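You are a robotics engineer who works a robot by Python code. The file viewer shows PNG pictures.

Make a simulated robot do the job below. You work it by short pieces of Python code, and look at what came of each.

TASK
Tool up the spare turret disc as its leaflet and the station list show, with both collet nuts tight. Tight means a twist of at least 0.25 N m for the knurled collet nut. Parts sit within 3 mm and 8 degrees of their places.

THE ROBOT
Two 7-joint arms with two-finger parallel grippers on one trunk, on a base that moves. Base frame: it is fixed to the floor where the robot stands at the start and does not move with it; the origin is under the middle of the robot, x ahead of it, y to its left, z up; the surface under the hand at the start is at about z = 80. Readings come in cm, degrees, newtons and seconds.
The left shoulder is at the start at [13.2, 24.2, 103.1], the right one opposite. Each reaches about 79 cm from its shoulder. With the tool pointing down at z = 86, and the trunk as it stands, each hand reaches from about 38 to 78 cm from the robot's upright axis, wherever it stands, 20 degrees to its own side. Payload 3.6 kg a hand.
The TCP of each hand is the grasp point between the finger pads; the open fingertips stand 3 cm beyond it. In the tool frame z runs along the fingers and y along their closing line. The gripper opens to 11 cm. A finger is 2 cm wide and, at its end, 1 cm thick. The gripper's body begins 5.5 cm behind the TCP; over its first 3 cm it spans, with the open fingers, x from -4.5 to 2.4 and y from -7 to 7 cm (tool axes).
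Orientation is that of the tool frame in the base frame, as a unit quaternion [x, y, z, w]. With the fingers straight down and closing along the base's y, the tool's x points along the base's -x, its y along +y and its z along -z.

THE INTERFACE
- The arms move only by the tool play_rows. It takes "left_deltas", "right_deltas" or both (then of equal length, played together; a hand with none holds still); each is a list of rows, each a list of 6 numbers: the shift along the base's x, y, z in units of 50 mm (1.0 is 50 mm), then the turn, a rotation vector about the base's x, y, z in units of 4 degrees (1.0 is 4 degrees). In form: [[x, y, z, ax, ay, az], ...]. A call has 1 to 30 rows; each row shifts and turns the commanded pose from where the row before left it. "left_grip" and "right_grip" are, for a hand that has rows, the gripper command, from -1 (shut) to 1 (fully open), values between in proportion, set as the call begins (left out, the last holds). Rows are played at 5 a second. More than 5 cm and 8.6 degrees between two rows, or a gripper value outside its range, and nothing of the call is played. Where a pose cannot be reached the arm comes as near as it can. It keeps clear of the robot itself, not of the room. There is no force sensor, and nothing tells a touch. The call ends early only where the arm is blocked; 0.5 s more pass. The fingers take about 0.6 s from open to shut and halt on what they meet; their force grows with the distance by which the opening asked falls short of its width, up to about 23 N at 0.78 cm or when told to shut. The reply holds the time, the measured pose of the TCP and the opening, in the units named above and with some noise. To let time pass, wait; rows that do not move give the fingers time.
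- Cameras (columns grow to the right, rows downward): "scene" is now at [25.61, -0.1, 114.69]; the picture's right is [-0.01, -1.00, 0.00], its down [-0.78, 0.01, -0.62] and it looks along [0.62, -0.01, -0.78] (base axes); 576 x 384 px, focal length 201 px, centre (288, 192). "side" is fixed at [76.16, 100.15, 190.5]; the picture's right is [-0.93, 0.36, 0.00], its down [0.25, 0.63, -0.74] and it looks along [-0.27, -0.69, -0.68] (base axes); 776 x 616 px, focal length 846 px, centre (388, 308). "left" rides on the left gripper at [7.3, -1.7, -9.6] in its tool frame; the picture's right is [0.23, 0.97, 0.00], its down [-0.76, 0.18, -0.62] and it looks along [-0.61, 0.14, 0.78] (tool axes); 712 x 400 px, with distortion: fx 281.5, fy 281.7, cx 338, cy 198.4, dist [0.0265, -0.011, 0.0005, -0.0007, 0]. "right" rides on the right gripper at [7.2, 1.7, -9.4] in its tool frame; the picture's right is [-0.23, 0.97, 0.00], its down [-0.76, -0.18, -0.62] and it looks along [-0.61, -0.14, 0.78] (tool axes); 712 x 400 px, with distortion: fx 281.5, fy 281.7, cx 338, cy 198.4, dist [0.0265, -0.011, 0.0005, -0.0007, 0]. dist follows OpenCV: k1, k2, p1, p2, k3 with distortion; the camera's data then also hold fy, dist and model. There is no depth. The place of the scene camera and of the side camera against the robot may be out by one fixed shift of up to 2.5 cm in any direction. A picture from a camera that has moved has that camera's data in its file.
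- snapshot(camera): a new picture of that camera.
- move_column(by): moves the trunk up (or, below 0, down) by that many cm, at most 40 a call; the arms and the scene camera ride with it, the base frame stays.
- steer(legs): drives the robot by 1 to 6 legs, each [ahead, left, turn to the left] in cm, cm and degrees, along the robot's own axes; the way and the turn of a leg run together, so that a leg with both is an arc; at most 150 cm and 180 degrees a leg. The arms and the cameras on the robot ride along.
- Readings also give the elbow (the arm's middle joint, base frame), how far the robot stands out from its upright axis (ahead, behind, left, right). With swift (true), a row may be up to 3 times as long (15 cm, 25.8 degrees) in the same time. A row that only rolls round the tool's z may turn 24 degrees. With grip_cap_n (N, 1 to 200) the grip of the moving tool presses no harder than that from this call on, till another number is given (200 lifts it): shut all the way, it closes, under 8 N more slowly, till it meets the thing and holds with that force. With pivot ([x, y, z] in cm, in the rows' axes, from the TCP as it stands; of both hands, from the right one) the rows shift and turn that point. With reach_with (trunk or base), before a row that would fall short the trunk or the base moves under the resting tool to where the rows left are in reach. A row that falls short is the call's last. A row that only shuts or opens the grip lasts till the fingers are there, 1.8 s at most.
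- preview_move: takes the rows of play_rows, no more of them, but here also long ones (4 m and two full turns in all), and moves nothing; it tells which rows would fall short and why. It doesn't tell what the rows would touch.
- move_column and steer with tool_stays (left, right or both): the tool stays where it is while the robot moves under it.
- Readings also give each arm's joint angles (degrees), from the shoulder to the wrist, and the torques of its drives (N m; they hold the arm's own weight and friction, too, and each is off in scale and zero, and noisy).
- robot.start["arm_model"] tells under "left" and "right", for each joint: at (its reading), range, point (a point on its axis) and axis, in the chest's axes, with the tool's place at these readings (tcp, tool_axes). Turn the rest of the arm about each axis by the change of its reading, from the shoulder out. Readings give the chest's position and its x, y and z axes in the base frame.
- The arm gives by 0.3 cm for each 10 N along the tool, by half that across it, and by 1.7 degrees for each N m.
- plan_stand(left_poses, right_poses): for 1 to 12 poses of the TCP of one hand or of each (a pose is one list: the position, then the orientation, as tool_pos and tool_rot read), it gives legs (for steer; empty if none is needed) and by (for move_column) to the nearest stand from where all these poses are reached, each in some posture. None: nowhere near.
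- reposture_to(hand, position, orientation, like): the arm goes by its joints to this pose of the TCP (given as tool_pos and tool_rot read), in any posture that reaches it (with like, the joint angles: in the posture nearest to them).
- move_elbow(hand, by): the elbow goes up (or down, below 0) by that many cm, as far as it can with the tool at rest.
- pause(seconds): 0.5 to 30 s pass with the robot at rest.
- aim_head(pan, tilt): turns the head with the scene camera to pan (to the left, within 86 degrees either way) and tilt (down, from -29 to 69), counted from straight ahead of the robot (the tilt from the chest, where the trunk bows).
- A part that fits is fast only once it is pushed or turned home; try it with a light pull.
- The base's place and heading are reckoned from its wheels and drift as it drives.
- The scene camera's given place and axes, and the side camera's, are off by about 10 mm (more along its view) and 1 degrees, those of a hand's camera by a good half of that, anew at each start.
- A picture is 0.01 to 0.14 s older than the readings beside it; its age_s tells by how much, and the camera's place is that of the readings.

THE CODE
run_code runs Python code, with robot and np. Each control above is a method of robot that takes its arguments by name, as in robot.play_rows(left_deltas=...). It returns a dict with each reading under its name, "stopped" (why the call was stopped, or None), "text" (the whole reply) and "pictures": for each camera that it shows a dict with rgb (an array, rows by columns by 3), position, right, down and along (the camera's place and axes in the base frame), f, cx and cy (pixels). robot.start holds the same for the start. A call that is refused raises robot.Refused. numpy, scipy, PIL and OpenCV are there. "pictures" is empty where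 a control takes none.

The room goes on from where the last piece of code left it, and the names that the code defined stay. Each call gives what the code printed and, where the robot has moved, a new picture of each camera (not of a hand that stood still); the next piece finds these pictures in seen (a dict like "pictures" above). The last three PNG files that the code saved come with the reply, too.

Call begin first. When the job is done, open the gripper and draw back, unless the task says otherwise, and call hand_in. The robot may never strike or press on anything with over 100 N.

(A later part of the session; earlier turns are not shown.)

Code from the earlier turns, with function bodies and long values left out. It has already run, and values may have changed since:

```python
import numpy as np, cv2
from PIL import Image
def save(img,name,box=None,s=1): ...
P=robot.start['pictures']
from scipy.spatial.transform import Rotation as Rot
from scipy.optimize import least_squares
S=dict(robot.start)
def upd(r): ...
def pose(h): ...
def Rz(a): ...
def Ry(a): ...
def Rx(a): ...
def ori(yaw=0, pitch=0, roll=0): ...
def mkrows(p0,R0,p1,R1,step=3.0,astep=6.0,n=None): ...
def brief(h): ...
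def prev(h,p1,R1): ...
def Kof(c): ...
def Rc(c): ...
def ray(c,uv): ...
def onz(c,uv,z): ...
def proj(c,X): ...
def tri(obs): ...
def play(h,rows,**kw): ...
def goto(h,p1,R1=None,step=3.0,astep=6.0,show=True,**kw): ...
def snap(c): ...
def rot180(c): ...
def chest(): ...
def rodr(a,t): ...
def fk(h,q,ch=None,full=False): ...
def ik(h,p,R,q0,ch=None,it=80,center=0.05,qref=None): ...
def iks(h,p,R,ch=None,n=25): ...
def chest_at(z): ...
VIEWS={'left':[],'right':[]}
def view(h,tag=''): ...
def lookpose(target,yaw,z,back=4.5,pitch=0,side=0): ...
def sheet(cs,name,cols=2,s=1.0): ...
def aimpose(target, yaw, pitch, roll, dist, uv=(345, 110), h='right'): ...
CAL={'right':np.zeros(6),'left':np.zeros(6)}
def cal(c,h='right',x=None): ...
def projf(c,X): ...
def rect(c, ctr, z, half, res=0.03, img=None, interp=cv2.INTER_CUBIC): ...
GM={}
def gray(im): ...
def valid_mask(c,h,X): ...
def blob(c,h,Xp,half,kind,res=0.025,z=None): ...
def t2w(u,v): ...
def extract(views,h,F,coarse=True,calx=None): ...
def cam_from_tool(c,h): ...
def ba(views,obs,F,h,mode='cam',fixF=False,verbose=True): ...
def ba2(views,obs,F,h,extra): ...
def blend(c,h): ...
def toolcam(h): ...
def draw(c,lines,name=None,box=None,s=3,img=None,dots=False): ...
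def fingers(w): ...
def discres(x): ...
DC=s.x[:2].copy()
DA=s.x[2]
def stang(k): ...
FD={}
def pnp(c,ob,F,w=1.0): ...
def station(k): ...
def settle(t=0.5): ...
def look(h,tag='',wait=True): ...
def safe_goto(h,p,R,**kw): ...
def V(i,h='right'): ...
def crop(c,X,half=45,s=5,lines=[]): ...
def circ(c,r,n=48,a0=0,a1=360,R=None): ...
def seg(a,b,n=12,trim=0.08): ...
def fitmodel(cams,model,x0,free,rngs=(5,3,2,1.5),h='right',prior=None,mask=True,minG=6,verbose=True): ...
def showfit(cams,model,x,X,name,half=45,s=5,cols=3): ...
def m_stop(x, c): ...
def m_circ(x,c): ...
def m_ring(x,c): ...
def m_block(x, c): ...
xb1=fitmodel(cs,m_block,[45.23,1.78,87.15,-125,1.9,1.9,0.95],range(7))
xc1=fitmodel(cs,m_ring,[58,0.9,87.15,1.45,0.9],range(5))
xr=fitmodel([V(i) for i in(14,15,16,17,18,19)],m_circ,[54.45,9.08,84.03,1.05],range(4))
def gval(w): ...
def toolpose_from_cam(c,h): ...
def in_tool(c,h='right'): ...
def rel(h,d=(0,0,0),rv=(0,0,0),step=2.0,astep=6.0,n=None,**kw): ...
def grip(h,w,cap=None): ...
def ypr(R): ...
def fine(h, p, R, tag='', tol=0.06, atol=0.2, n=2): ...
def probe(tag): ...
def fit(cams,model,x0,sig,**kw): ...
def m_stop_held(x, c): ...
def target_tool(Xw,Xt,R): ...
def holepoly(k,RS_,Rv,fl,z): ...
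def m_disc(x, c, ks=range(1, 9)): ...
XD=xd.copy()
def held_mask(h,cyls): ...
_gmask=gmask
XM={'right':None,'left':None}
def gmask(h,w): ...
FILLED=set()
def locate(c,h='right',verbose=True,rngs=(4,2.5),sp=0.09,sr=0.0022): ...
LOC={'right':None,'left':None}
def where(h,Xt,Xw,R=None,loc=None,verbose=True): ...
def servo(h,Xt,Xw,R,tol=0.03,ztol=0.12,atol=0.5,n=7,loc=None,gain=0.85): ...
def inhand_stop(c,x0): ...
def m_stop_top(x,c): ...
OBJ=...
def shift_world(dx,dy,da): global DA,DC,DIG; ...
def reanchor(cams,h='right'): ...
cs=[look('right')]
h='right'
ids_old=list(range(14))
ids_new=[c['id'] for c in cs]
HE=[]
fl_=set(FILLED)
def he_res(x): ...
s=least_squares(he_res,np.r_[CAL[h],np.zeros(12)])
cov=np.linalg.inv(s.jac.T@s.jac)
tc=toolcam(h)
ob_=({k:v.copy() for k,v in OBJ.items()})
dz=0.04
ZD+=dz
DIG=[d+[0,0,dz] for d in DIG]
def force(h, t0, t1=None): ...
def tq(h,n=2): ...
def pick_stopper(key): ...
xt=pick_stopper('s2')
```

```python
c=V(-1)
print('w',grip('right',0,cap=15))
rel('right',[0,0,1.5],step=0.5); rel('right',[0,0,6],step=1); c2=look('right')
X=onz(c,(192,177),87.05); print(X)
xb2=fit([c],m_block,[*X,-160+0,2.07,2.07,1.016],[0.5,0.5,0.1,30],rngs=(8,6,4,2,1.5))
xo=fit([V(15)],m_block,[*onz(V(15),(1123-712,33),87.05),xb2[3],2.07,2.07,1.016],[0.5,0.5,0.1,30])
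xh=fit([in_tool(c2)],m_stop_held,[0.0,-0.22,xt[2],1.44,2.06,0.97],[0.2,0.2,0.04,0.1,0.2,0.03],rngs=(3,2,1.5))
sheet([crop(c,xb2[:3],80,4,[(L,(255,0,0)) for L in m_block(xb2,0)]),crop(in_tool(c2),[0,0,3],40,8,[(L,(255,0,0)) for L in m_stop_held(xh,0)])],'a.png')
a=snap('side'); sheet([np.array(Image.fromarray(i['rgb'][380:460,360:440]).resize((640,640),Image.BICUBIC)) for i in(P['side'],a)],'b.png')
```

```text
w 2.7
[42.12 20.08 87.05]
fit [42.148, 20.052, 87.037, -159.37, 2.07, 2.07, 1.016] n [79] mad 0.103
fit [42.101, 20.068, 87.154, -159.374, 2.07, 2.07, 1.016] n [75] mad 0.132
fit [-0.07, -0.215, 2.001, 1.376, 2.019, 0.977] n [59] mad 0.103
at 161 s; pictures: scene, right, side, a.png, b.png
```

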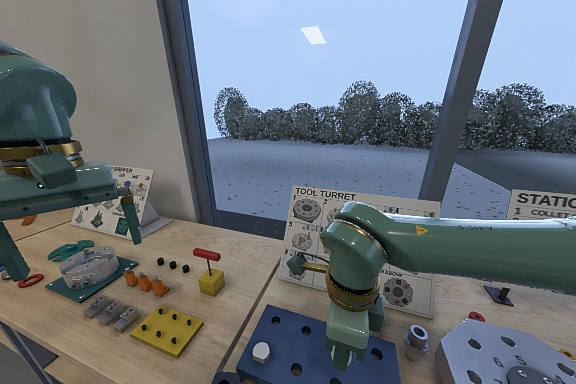

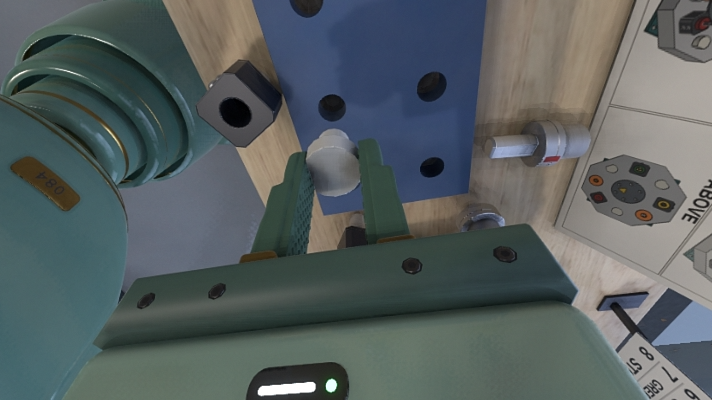

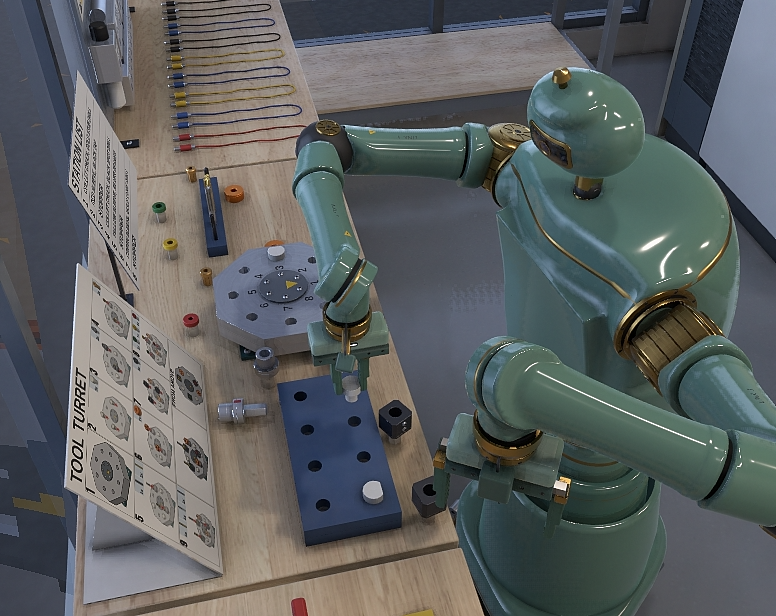

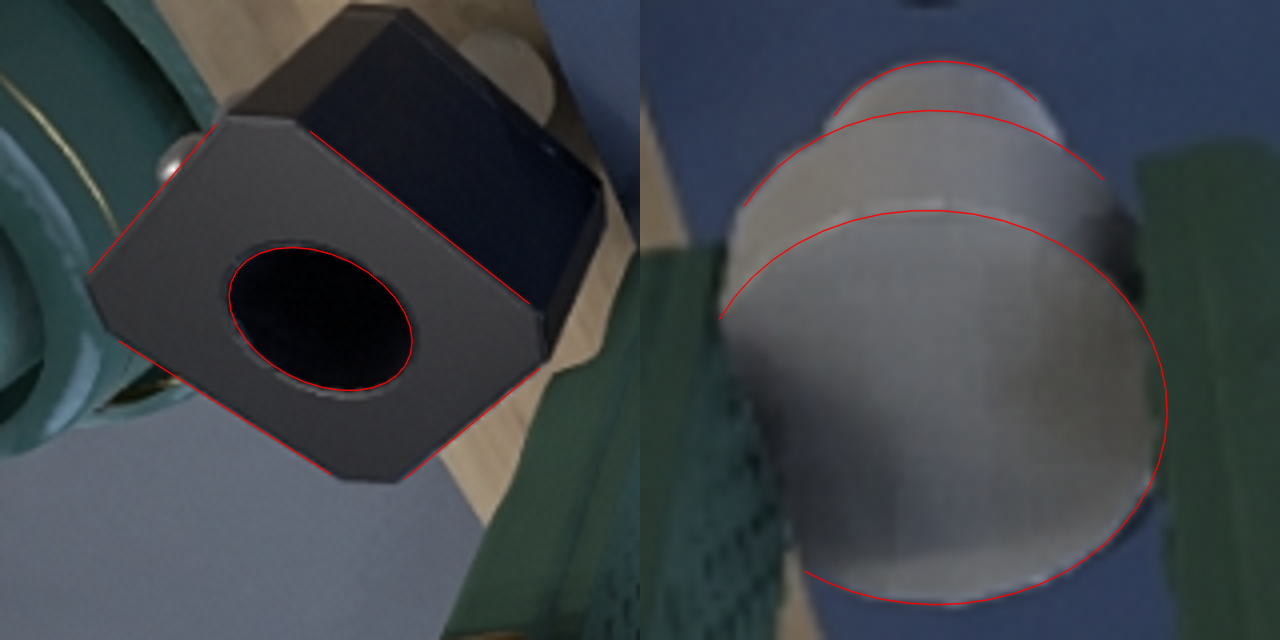

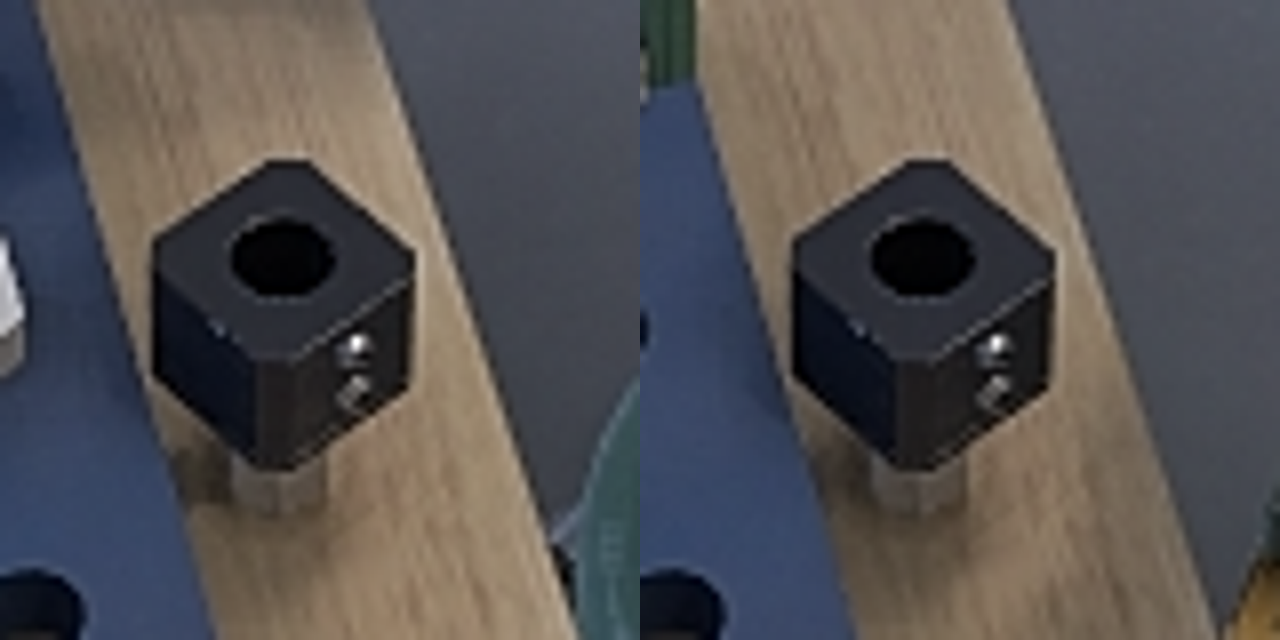

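```python
OBJ['b2']=np.array([42.13,20.05,87.08,110.6])
def unwrap(y,h='right'):
    lo=-315 if h=='right' else -45
    return (y-lo)%360+lo
def travel(h,p,yaw,pitch=0,roll=0,check=True,step=3.0,**kw):
    p0,R0=pose(h); y0,pt0,rl0=ypr(R0); y0=unwrap(y0,h); y1=unwrap(yaw,h)
    n=int(max(1,np.ceil(np.linalg.norm(np.array(p)-p0)/step),np.ceil(abs(y1-y0)/7),np.ceil(abs(pitch-pt0)/5),np.ceil(np.hypot(y1-y0,np.hypot(pitch-pt0,roll-rl0))/7.5)))
    rows=[];Rp=R0
    for i in range(1,n+1):
        f=i/n; R=ori(y0+f*(y1-y0),pt0+f*(pitch-pt0),rl0+f*(roll-rl0))
        rows.append(list((np.array(p)-p0)/n/5)+list(np.degrees((R*Rp.inv()).as_rotvec())/4)); Rp=R
    if check:
        k=int(np.ceil(n/30)); big=[]
        for i in range(0,n,k):
            ch=np.array(rows[i:i+k]); Rr=Rot.identity()
            for r_ in ch: Rr=Rot.from_rotvec(np.radians(r_[3:]*4))*Rr
            big.append([float(v) for v in list(ch[:,:3].sum(0))+list(np.degrees(Rr.as_rotvec())/4)])
        t=robot.preview_move(**{h+'_deltas':big})['text']
        if not t.startswith('every'): print('NOT MOVED',np.round(p,1),yaw,t[:400]); return False
    play(h,rows,**kw); brief(h); return True
def enter(h,tip,Xw,R,depths=(0.05,-0.25,-0.55),loc=None,fmax=5.0):
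    t0=tq(h)
    e,_=where(h,tip,Xw,R,loc,verbose=False); e=e
    for dz in depths:
        rel(h,[e[0]*0.6,e[1]*0.6,e[2]+dz],step=0.15)
        e,rv=where(h,tip,Xw,R,loc,verbose=False); F=force(h,t0)
        print('  depth',round(e[2],2),'lat',np.round(e[:2],3).tolist(),'F',np.round(F,1),'rot',rv)
        if F[2]>fmax or e[2]+dz<-0.2: print('BLOCKED?'); return False,t0
    return True,t0
def push(h,tip,Xw,R,t0,full,loc=None,fmax=7.0,step=0.5,over=0.45):
    e,_=where(h,tip,Xw,R,loc,verbose=False); cmd=e[2]
    while cmd<full+over:
        st=float(np.clip(full-0.15-cmd,0.15,step)); rel(h,[0,0,-st],step=0.25); cmd+=st
        e,rv=where(h,tip,Xw,R,loc,verbose=False); F=force(h,t0)
        print('  cmd',round(cmd,2),'depth',round(e[2],2),'lat',np.round(e[:2],3).tolist(),'F',np.round(F,1),'rot',rv)
        if F[2]>fmax: break
    return e[2],cmd
def place_stopper(k,xh):
    tip=np.array([xh[0],xh[1],xh[2]+xh[3]+xh[4]]); yaw=stang(k)+90; o=ori(yaw)
    XM['right']=held_mask('right',[(xh[0],xh[1],xh[2],xh[2]+1.45,1.56),(xh[0],xh[1],xh[2]+1.4,tip[2],1.0)])
    p0=pose('right')[0]; rel('right',[0,0,97-p0[2]])
    if not travel('right',target_tool(station(k)+[0,0,4],tip,o),yaw): return
    rel('right',[0,0,-2.5])
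    e=servo('right',tip,station(k)+[0,0,0.35],o)
    ok,t0=enter('right',tip,station(k),o)
    if ok: return push('right',tip,station(k),o,t0,2.1)
res=place_stopper(6,xh); print(res)
sheet([crop(LOC['right'],station(6)+[0,0,1],60,6)],'a.png',1)
```

```text
right t 166.4 pos [57.45 -8.94 96.97] ypr [126.8   0.3   0.3] w 2.7 J [110.1, 48.1, -92.3, 91.6, -122.5, 114.3, 59.0] stop None
  need [0.285, -0.063, -1.274] rot [-0.05 -0.33  0.27] tq [16.18, -0.62, 10.5, -0.26, -0.04, -0.02, 0.05]
  need [0.05, -0.116, -0.003] rot [-0.04 -0.34  0.25] tq [16.33, 0.28, 10.33, -0.02, -0.05, -0.01, 0.03]
  need [-0.034, 0.084, 0.072] rot [-0.05 -0.38  0.28] tq [16.07, -0.8, 10.37, -0.17, -0.04, -0.02, 0.04]
  need [0.062, -0.051, 0.002] rot [-0.08 -0.32  0.29] tq [16.01, -0.14, 10.3, -0.44, -0.05, -0.03, 0.0]
  need [-0.003, 0.046, -0.011] rot [-0.05 -0.37  0.3 ] tq [16.29, -0.3, 10.09, -0.01, -0.05, -0.01, 0.04]
  need [-0.005, 0.043, -0.02] rot [-0.06 -0.35  0.29] tq [16.16, -0.5, 10.13, -0.12, -0.07, -0.04, 0.03]
  need [-0.004, 0.044, -0.015] rot [-0.06 -0.37  0.29] tq [16.14, -0.39, 10.6, -0.22, -0.06, -0.02, 0.0]
  need [-0.045, -0.066, 0.037] rot [-0.03 -0.32  0.27] tq [16.08, 0.14, 10.38, -0.05, 0.01, -0.01, -0.01]
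  depth -0.03 lat [0.035, -0.026] F [-1.8 -0.3  1.6] rot [-0.04 -0.33  0.29]
  depth 0.26 lat [-0.014, -0.001] F [-0.5 -0.8 -0.7] rot [ 0.01 -0.39  0.28]
  depth 0.53 lat [0.002, -0.005] F [-1.4 -3.5  1.9] rot [ 0.18 -0.29  0.29]
  cmd 1.03 depth 1.12 lat [-0.002, -0.006] F [-2.  -6.5  1.9] rot [ 0.29 -0.26  0.29]
  cmd 1.53 depth 1.55 lat [0.001, -0.001] F [-1.4 -3.2  2. ] rot [ 0.12 -0.24  0.26]
  cmd 1.95 depth 2.0 lat [-0.004, -0.009] F [ 0.   0.7 -0.1] rot [ 0.02 -0.44  0.23]
  cmd 2.1 depth 2.0 lat [0.002, 0.003] F [0.7 0.4 1.9] rot [ 0.   -0.28  0.26]
  cmd 2.25 depth 2.0 lat [0.0, -0.002] F [ 1.1 -1.8  7.6] rot [ 0.   -0.09  0.36]
(np.float64(1.9959227601121654), np.float64(2.25))
at 185 s; pictures: scene, right, side, a.png
```

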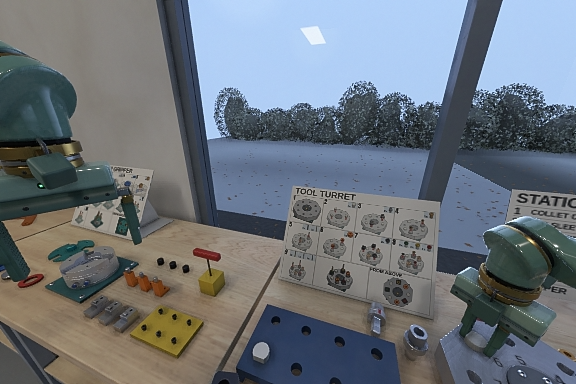

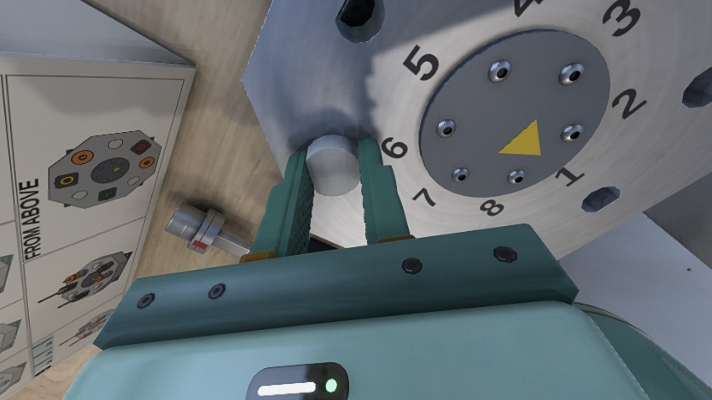

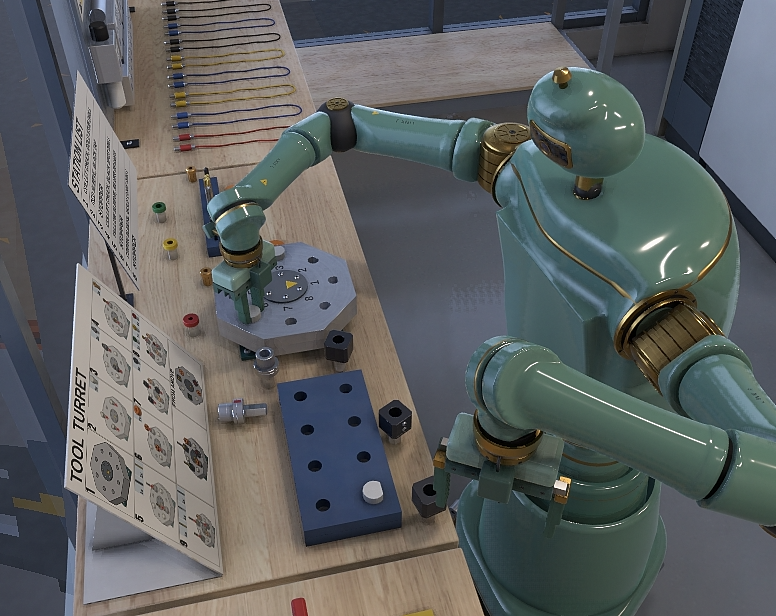

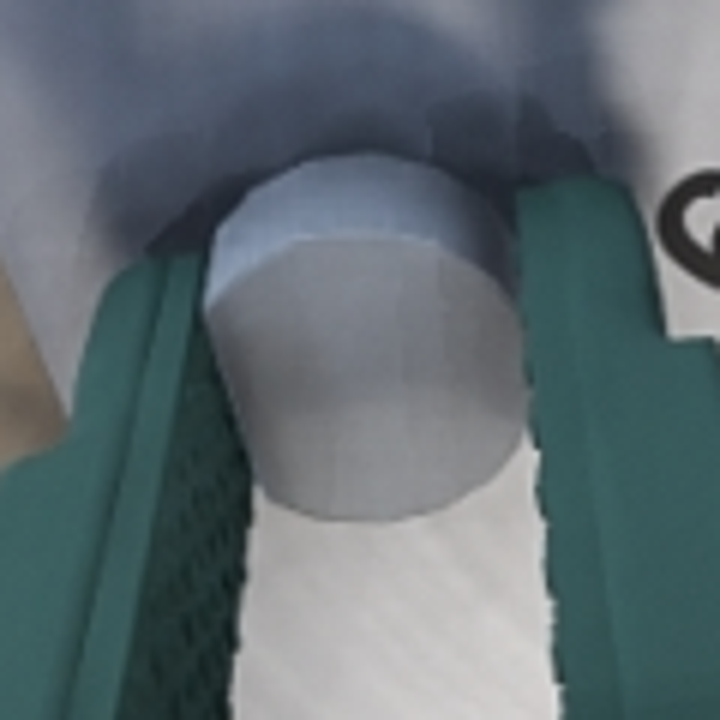

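```python
def release_stopper(k):
    rel('right',[0,0,0.15]); grip('right',4.6); rel('right',[0,0,4],step=1); XM['right']=None; FILLED.add(k)
    c=locate(look('right'))
    x=fit([c],m_stop,[*station(k)[:2],ZD+1.42,stang(k),1.56,1.171],[0.3,0.3,0.3,5]); print('off',x[:3]-station(k),x[3]-stang(k))
    rel('right',[0,0,2.5])
release_stopper(6)
travel('right',[49,22,98],-98)
travel('right',[49,31,96],-98); c=look('right')
print(onz(V(19),(66,210),87.1))
save(c,'a.png',None,2)
```

```text
fit [0.083, 0.031, -0.085, -0.0, 0.001, 0.001] n [362] mad 0.163
fit [57.779, -8.924, 88.802, 397.048, 1.56, 1.171] n [51] mad 0.102
off [ 0.03 -0.    1.38] -0.04695867127634301
right t 193.5 pos [49.   21.93 98.12] ypr [-97.4   0.   -0.2] w 4.58 J [116.4, 7.0, -95.5, 90.6, -108.9, 104.1, -32.5] stop None
right t 194.7 pos [49.01 30.98 96.16] ypr [-98.2   0.1   0.1] w 4.58 J [114.0, -10.6, -96.8, 71.3, -108.8, 103.1, -33.2] stop None
[42.72 35.46 87.1 ]
at 195 s; pictures: scene, right, side, a.png
```

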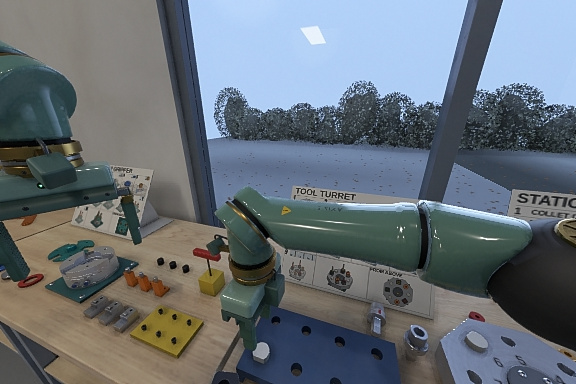

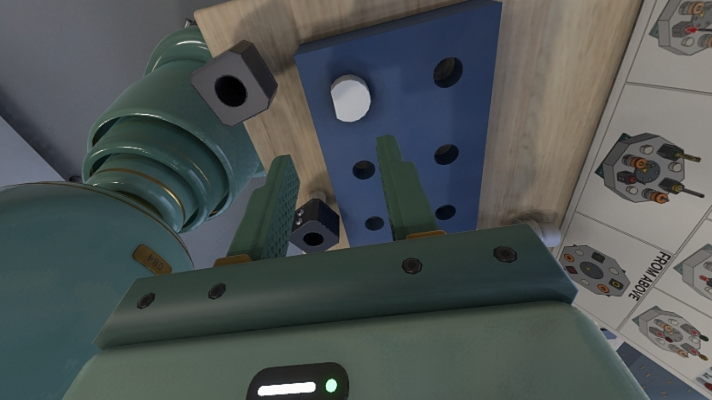

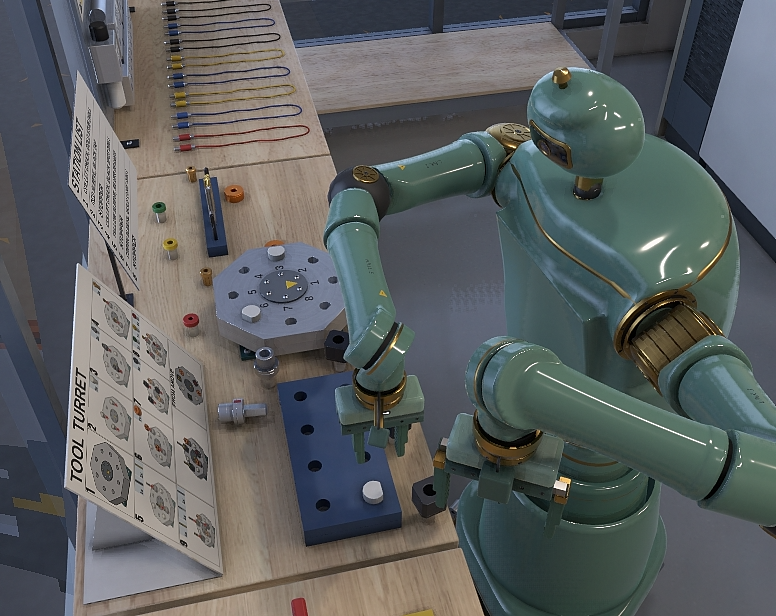

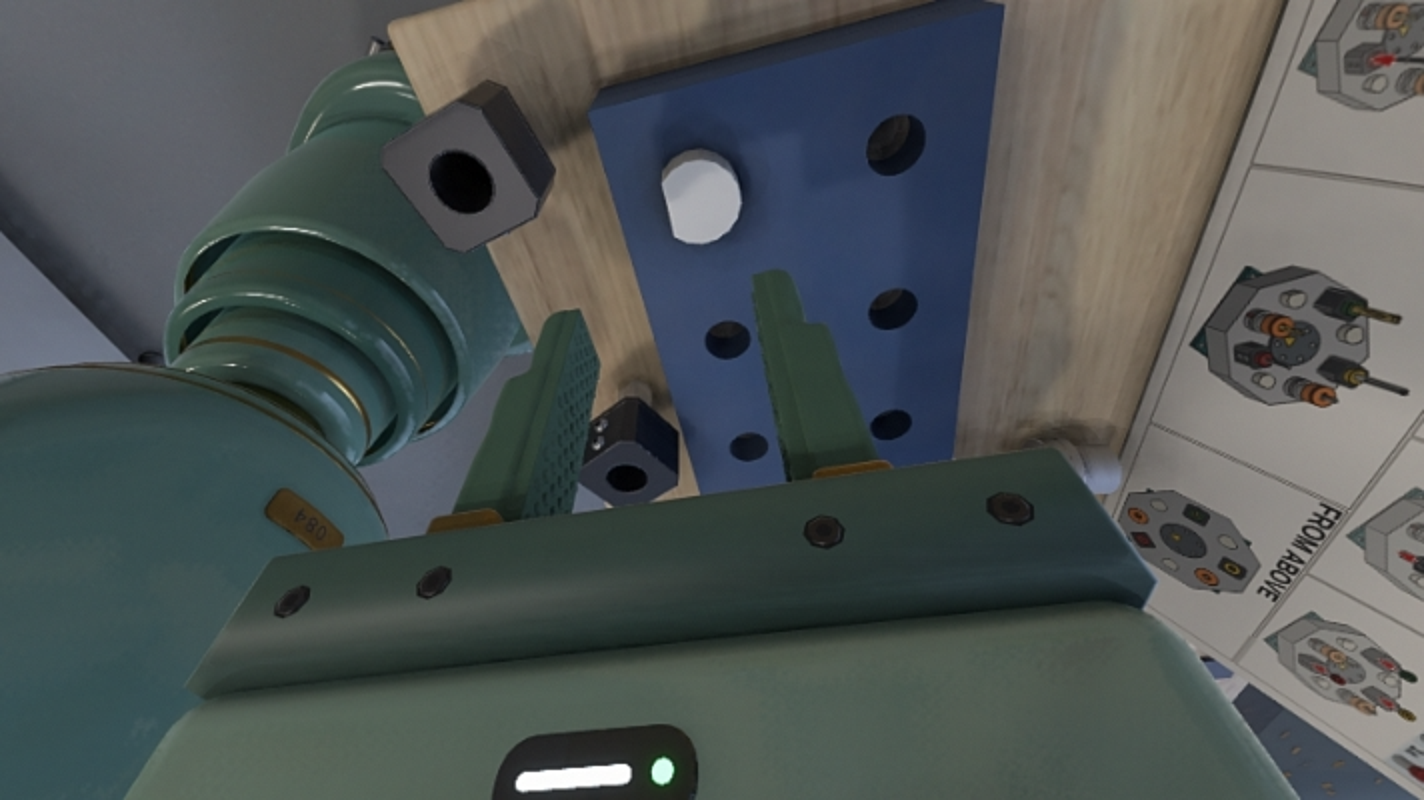

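```python
X=onz(c,(231,90),87.1)
xb3=fit([c],m_block,[*X,-70,2.07,2.07,1.016],[0.5,0.5,0.1,30],rngs=(8,6,4,2,1.5)); OBJ['b3']=xb3[:4].copy()
showfit([c],m_block,xb3,xb3[:3],'b.png',60,5,1)
xt=pick_stopper('s3')
if xt is not None and abs(xt[1]+0.2)<0.15 and abs(xt[0])<0.25:
    print('w',grip('right',0,cap=15))
    rel('right',[0,0,1.5],step=0.5); rel('right',[0,0,6],step=1); c2=look('right')
    xh=fit([in_tool(c2)],m_stop_held,[0.0,-0.22,xt[2],1.40,2.02,0.977],[0.2,0.2,0.04,0.05,0.1,0.02],rngs=(3,2,1.5))
    sheet([crop(in_tool(c2),[0,0,3],40,8,[(L,(255,0,0)) for L in m_stop_held(xh,0)])],'a.png',1)
```

```text
fit [42.872, 35.303, 87.215, -82.573, 2.07, 2.07, 1.016] n [73] mad 0.236
right t 195.9 pos [50.06 31.3  96.8 ] ypr [-97.7  -0.    0. ] w 4.78 J [114.7, -11.6, -97.1, 67.5, -108.0, 103.8, -36.9] stop None
fine [50.24 31.14 89.94] [-97.71   0.02   0.1 ] err [-0.08 -0.    0.06] [ 0.03  0.1  -0.15]
fit [49.979, 31.414, 85.545, 172.955, 1.56, 1.171] n [55] mad 0.065
fine [50.11 31.53 88.75] [-97.3    0.25  -0.39] err [ 0.07 -0.14 -0.15] [ 0.2  -0.42  0.25]
fit [49.977, 31.386, 85.576, 172.18, 1.56, 1.171] n [56] mad 0.083
fit [0.181, -0.334, 2.034, -89.871, 1.56, 1.171] n [56] mad 0.112
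w 2.74
fit [0.145, -0.219, 2.03, 1.378, 1.938, 0.987] n [57] mad 0.087
at 206 s; pictures: scene, right, side, b.png, a.png
```

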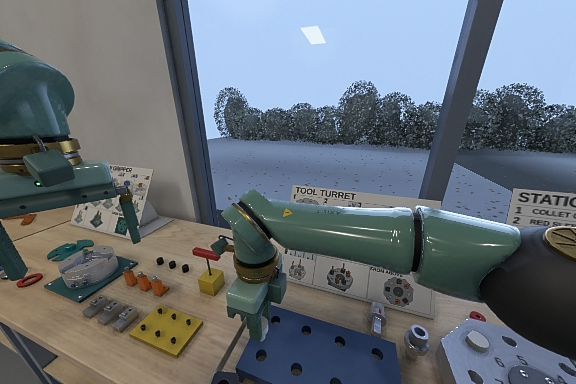

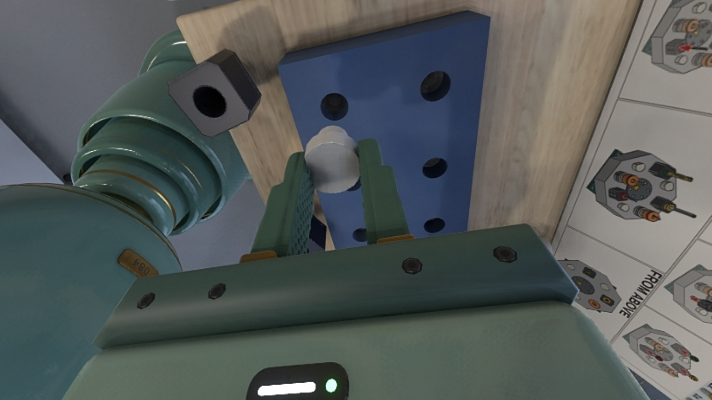

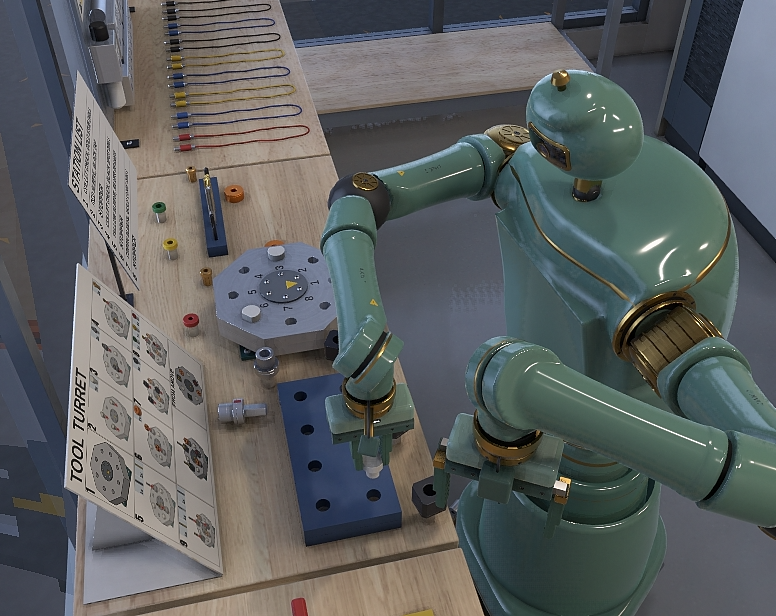

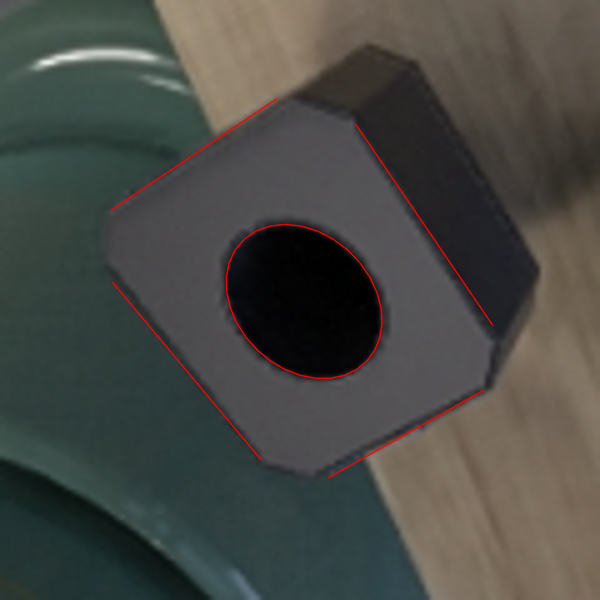

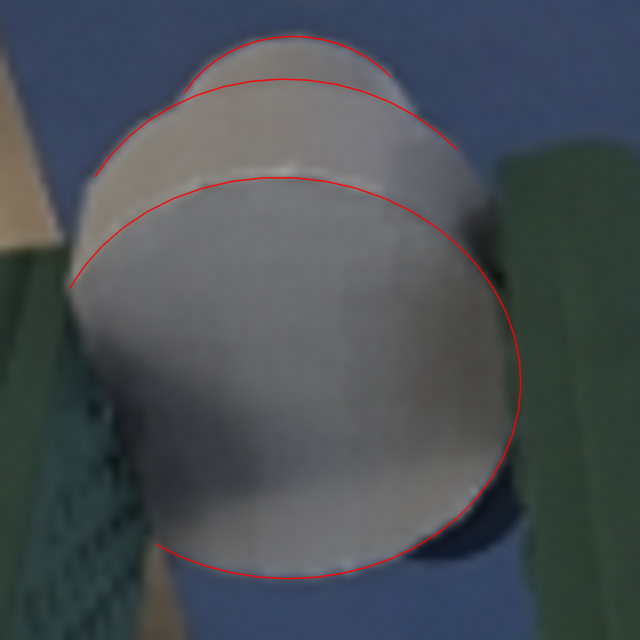

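```python
res=place_stopper(8,xh); print(res)
if res and res[0]>1.85: release_stopper(8)
```

```text
right t 209.9 pos [45.4  -7.13 96.96] ypr [-143.     0.3    0. ] w 2.71 J [119.0, 60.7, -99.3, 123.0, -115.9, 109.5, -10.5] stop None
  need [-0.274, -0.125, -1.221] rot [ 0.12 -0.19  0.12] tq [12.22, -2.11, 9.44, -0.6, -0.07, -0.02, 0.01]
  need [0.034, 0.069, 0.007] rot [ 0.12 -0.18  0.11] tq [11.77, -1.42, 9.64, -0.3, -0.06, 0.0, 0.07]
  need [0.031, 0.07, 0.004] rot [ 0.12 -0.19  0.11] tq [11.94, -1.92, 9.46, -0.56, -0.03, -0.03, 0.05]
  need [0.034, 0.068, 0.005] rot [ 0.12 -0.19  0.11] tq [11.64, -1.41, 9.35, -0.41, -0.05, 0.0, 0.01]
  need [-0.002, -0.031, -0.038] rot [ 0.12 -0.16  0.11] tq [11.77, -2.12, 9.41, -0.49, -0.05, -0.02, 0.01]
  need [0.044, -0.017, 0.004] rot [ 0.08 -0.17  0.13] tq [11.59, -1.84, 9.38, -0.53, -0.06, -0.01, 0.02]
  need [-0.004, -0.018, 0.06] rot [ 0.08 -0.18  0.11] tq [11.88, -1.87, 9.26, -0.36, -0.05, -0.01, 0.01]
  depth -0.13 lat [0.046, -0.002] F [ 0.6  0.6 -0.1] rot [ 0.11 -0.18  0.11]
  depth 0.29 lat [-0.031, -0.012] F [-1.9 -1.  -0. ] rot [ 0.1  -0.29  0.14]
  depth 0.63 lat [-0.025, -0.02] F [ 0.8  1.3 -1.8] rot [ 0.12 -0.27  0.11]
  cmd 1.13 depth 1.07 lat [-0.022, -0.018] F [ 0.4  1.8 -1.3] rot [ 0.07 -0.23  0.11]
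  cmd 1.63 depth 1.58 lat [-0.011, -0.023] F [-1.9 -2.2  0.7] rot [ 0.19 -0.21  0.14]
  cmd 1.95 depth 1.84 lat [-0.011, -0.014] F [ 0.4  0.3 -2. ] rot [ 0.09 -0.24  0.11]
  cmd 2.1 depth 1.89 lat [-0.014, -0.023] F [-0.7 -2.4  3.6] rot [ 0.14 -0.09  0.23]
  cmd 2.25 depth 1.89 lat [-0.013, -0.02] F [-3.  -0.7  3.3] rot [ 0.1  -0.27  0.11]
  cmd 2.4 depth 1.89 lat [-0.022, -0.025] F [0.2 0.6 7.5] rot [-0.    0.03  0.13]
(np.float64(1.8948847680241698), np.float64(2.4))
fit [-0.064, 0.05, -0.006, -0.0, 0.0, -0.0] n [317] mad 0.082
fit [44.965, -7.136, 88.801, 488.656, 1.56, 1.171] n [52] mad 0.11
off [0.02 0.01 1.38] 1.5609385337480717
at 233 s; pictures: scene, right, side
```

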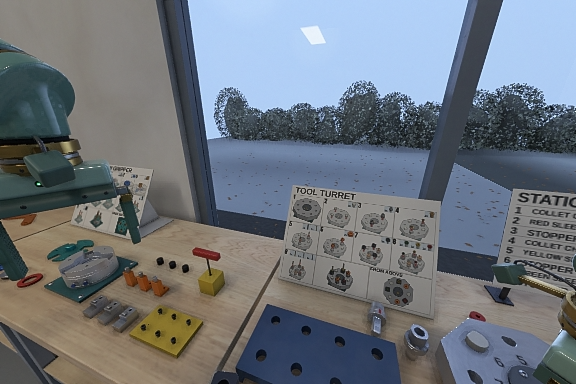

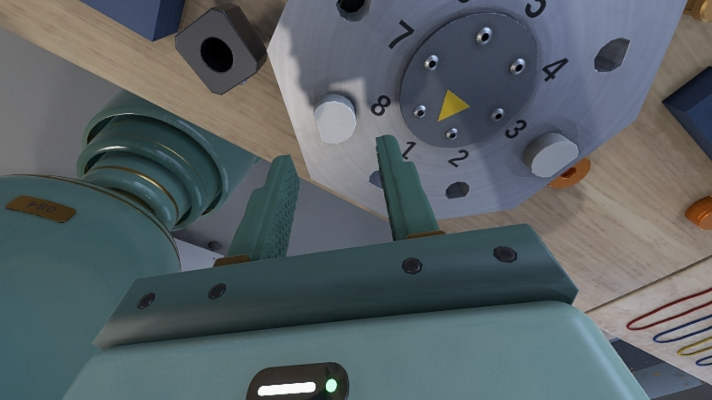

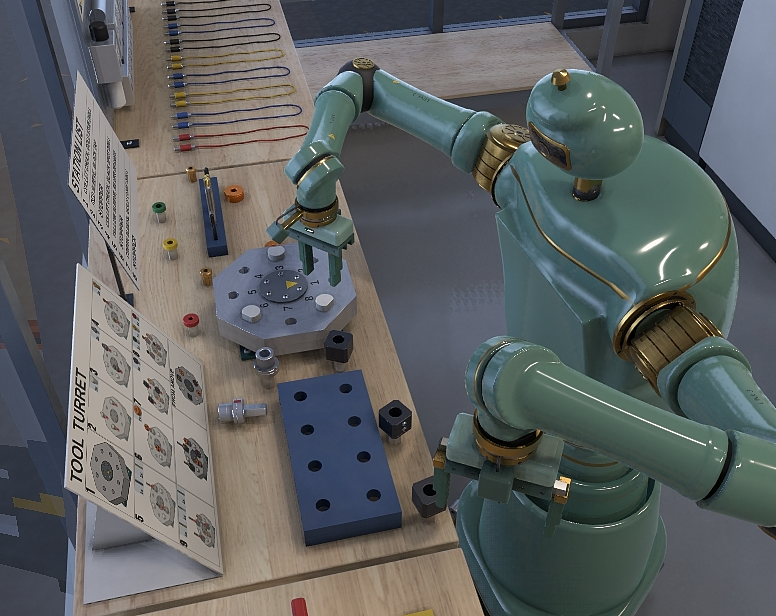

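```python
CC=[]
for pp,yaw,pitch in (([60,6,93],-120,0),([62,7,93],-80,0),([60,4,93],-10,0),([56,-1,94],-290,0),([59,0,94],-250,0)):
    if travel('right',pp,yaw,pitch,grip=1): CC.append(look('right','chucks'))
print([c['id'] for c in CC])
sheet([crop(c,[64,6.2,82],70,3) for c in CC],'a.png',3)
sheet([crop(c,[58,0.7,85],70,3) for c in CC],'b.png',3)
```

```text
right t 234.7 pos [60.25  5.81 93.14] ypr [-120.     0.1   -0.1] w 11.0 J [111.8, 25.1, -101.3, 81.1, -112.0, 101.1, -36.4] stop None
right t 237.1 pos [61.86  7.06 92.76] ypr [-79.6  -0.    0. ] w 11.0 J [112.9, 20.4, -104.7, 74.3, -107.9, 98.5, -78.6] stop None
right t 239.9 pos [60.03  4.11 93.27] ypr [-9.9  0.1  0. ] w 11.0 J [117.1, 26.5, -109.5, 82.7, -103.8, 94.3, -145.7] stop None
right t 249.3 pos [55.96 -1.01 93.97] ypr [69.5  0.2  0. ] w 11.0 J [99.5, 40.3, -81.6, 96.8, -131.9, 118.7, 126.6] stop None
right t 251.4 pos [58.98 -0.01 93.99] ypr [110.2  -0.1  -0.1] w 11.0 J [104.3, 35.3, -88.2, 87.9, -126.3, 113.3, 85.2] stop None
[122, 123, 124, 125, 126]
at 252 s; pictures: scene, right, side, a.png, b.png
```

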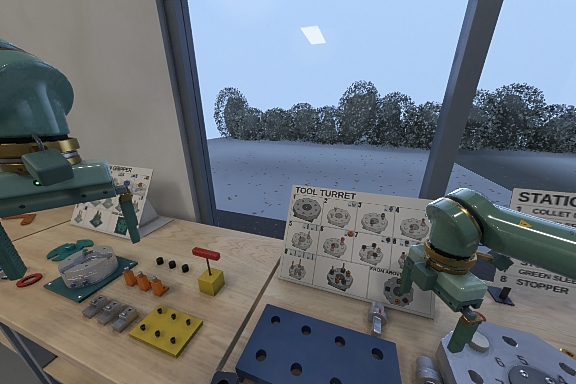

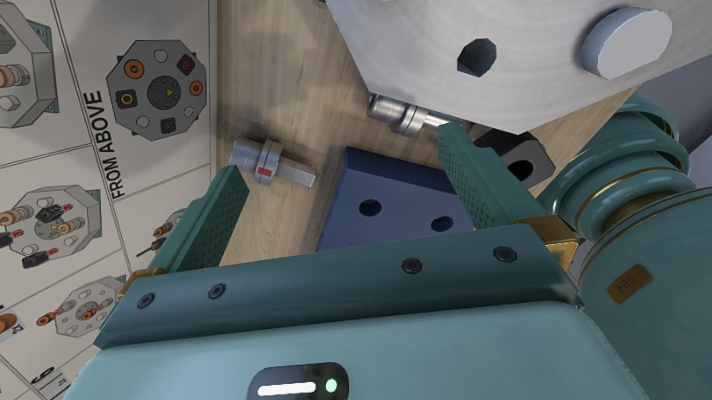

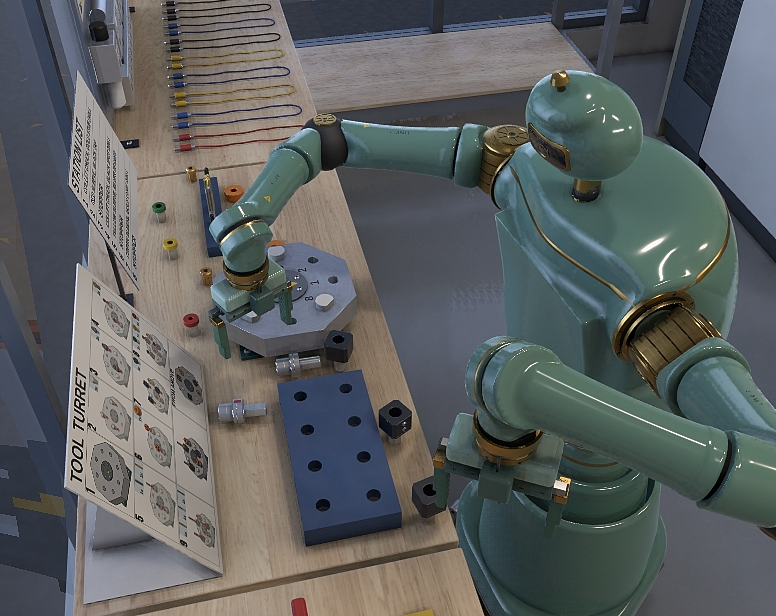

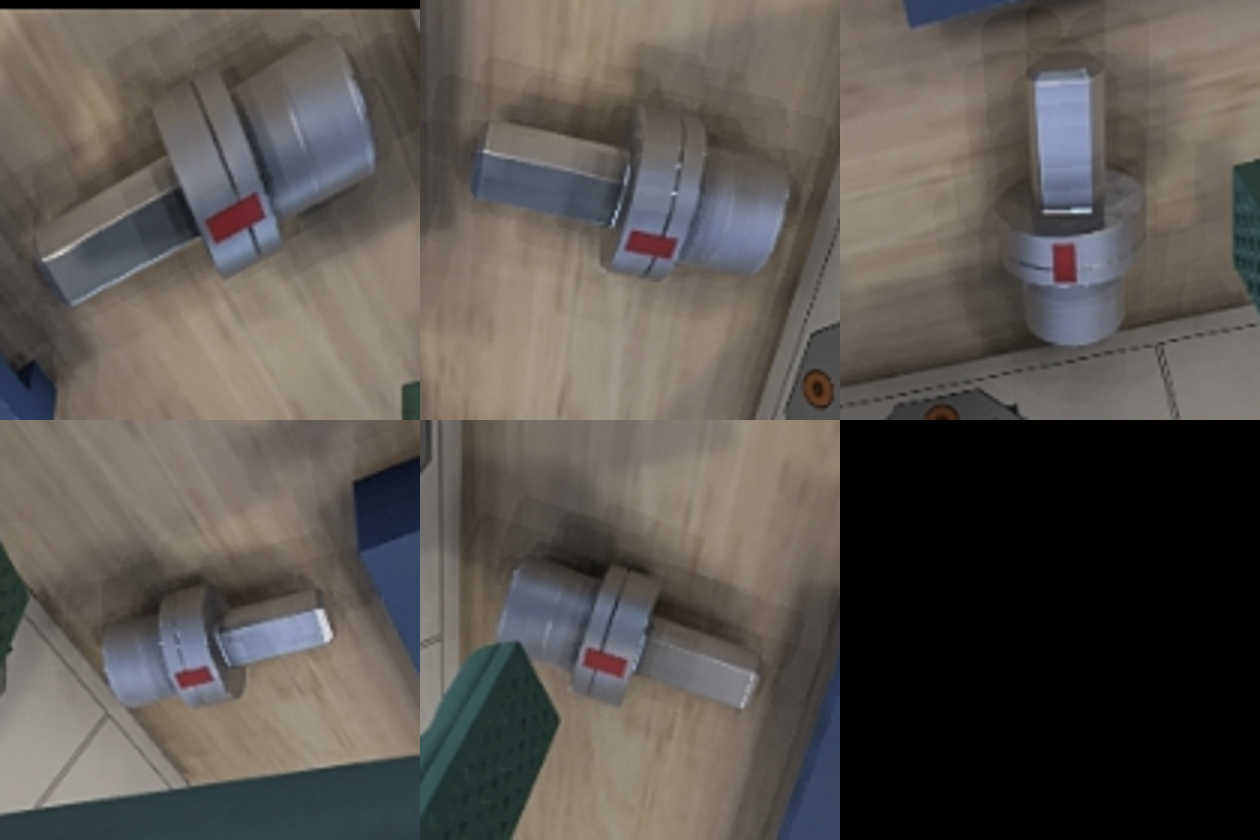

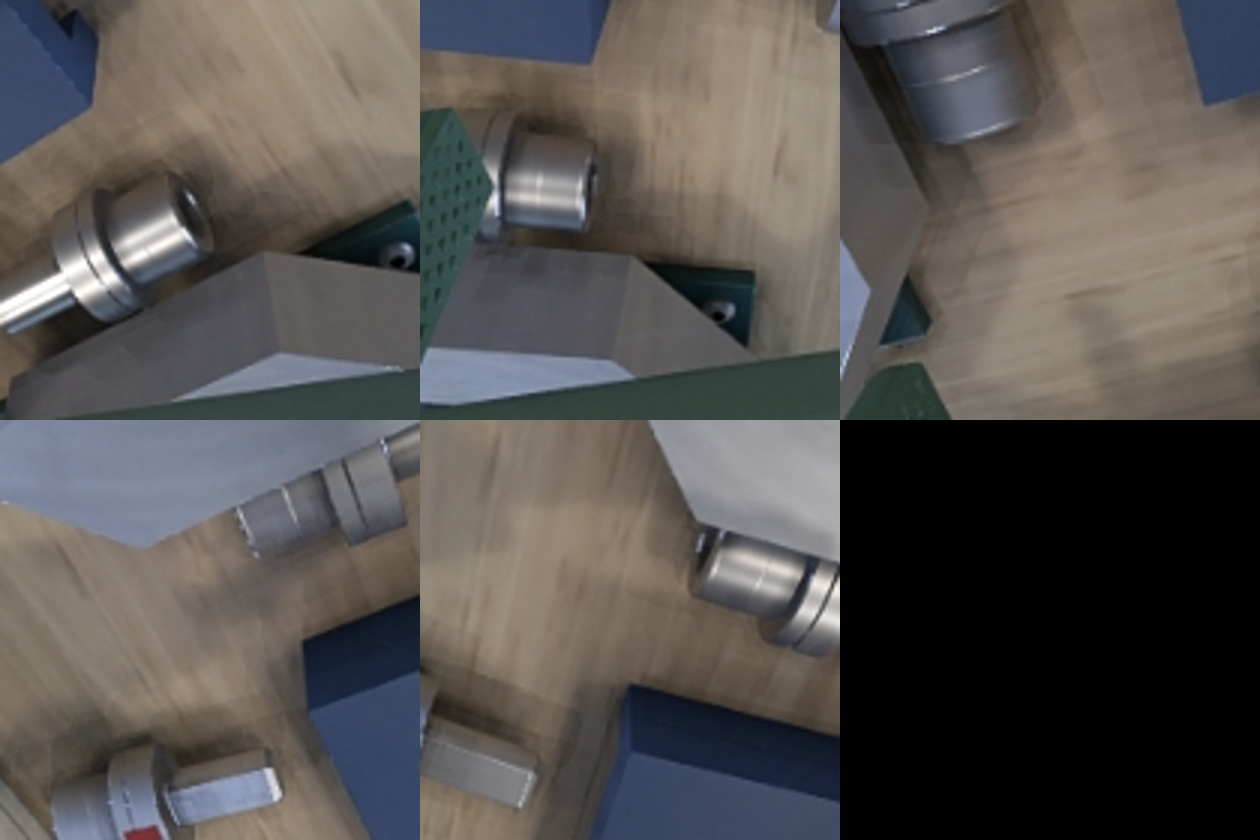

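```python
sheet([V(i) for i in(120,121,122,123,124,125)],'a.png',2)
for i in (119,120,121,122): print(i,VIEWS['right'][i]['tp'],VIEWS['right'][i]['J'])
print(S['chest position'],S['robot x, y, heading'],S['stands out'])
save(snap('side'),'b.png',(200,300,460,530),5)
```

```text
119 [45.   -7.27 90.85] [110.5, 61.3, -101.5, 124.2, -120.9, 101.6, -5.9]
120 [44.99 -7.28 90.84] [110.4, 61.5, -101.5, 124.4, -121.1, 101.4, -5.7]
121 [44.88 -7.41 94.59] [115.1, 61.7, -99.4, 124.4, -118.3, 106.8, -8.7]
122 [60.23  5.79 93.14] [111.7, 25.3, -101.2, 81.4, -112.1, 100.9, -36.2]
[10.02, 18.78, 111.32] [1.9, 18.82, -0.1] [63.9, 28.9, 59.0, 46.5]
at 252 s; pictures: a.png, b.png
```

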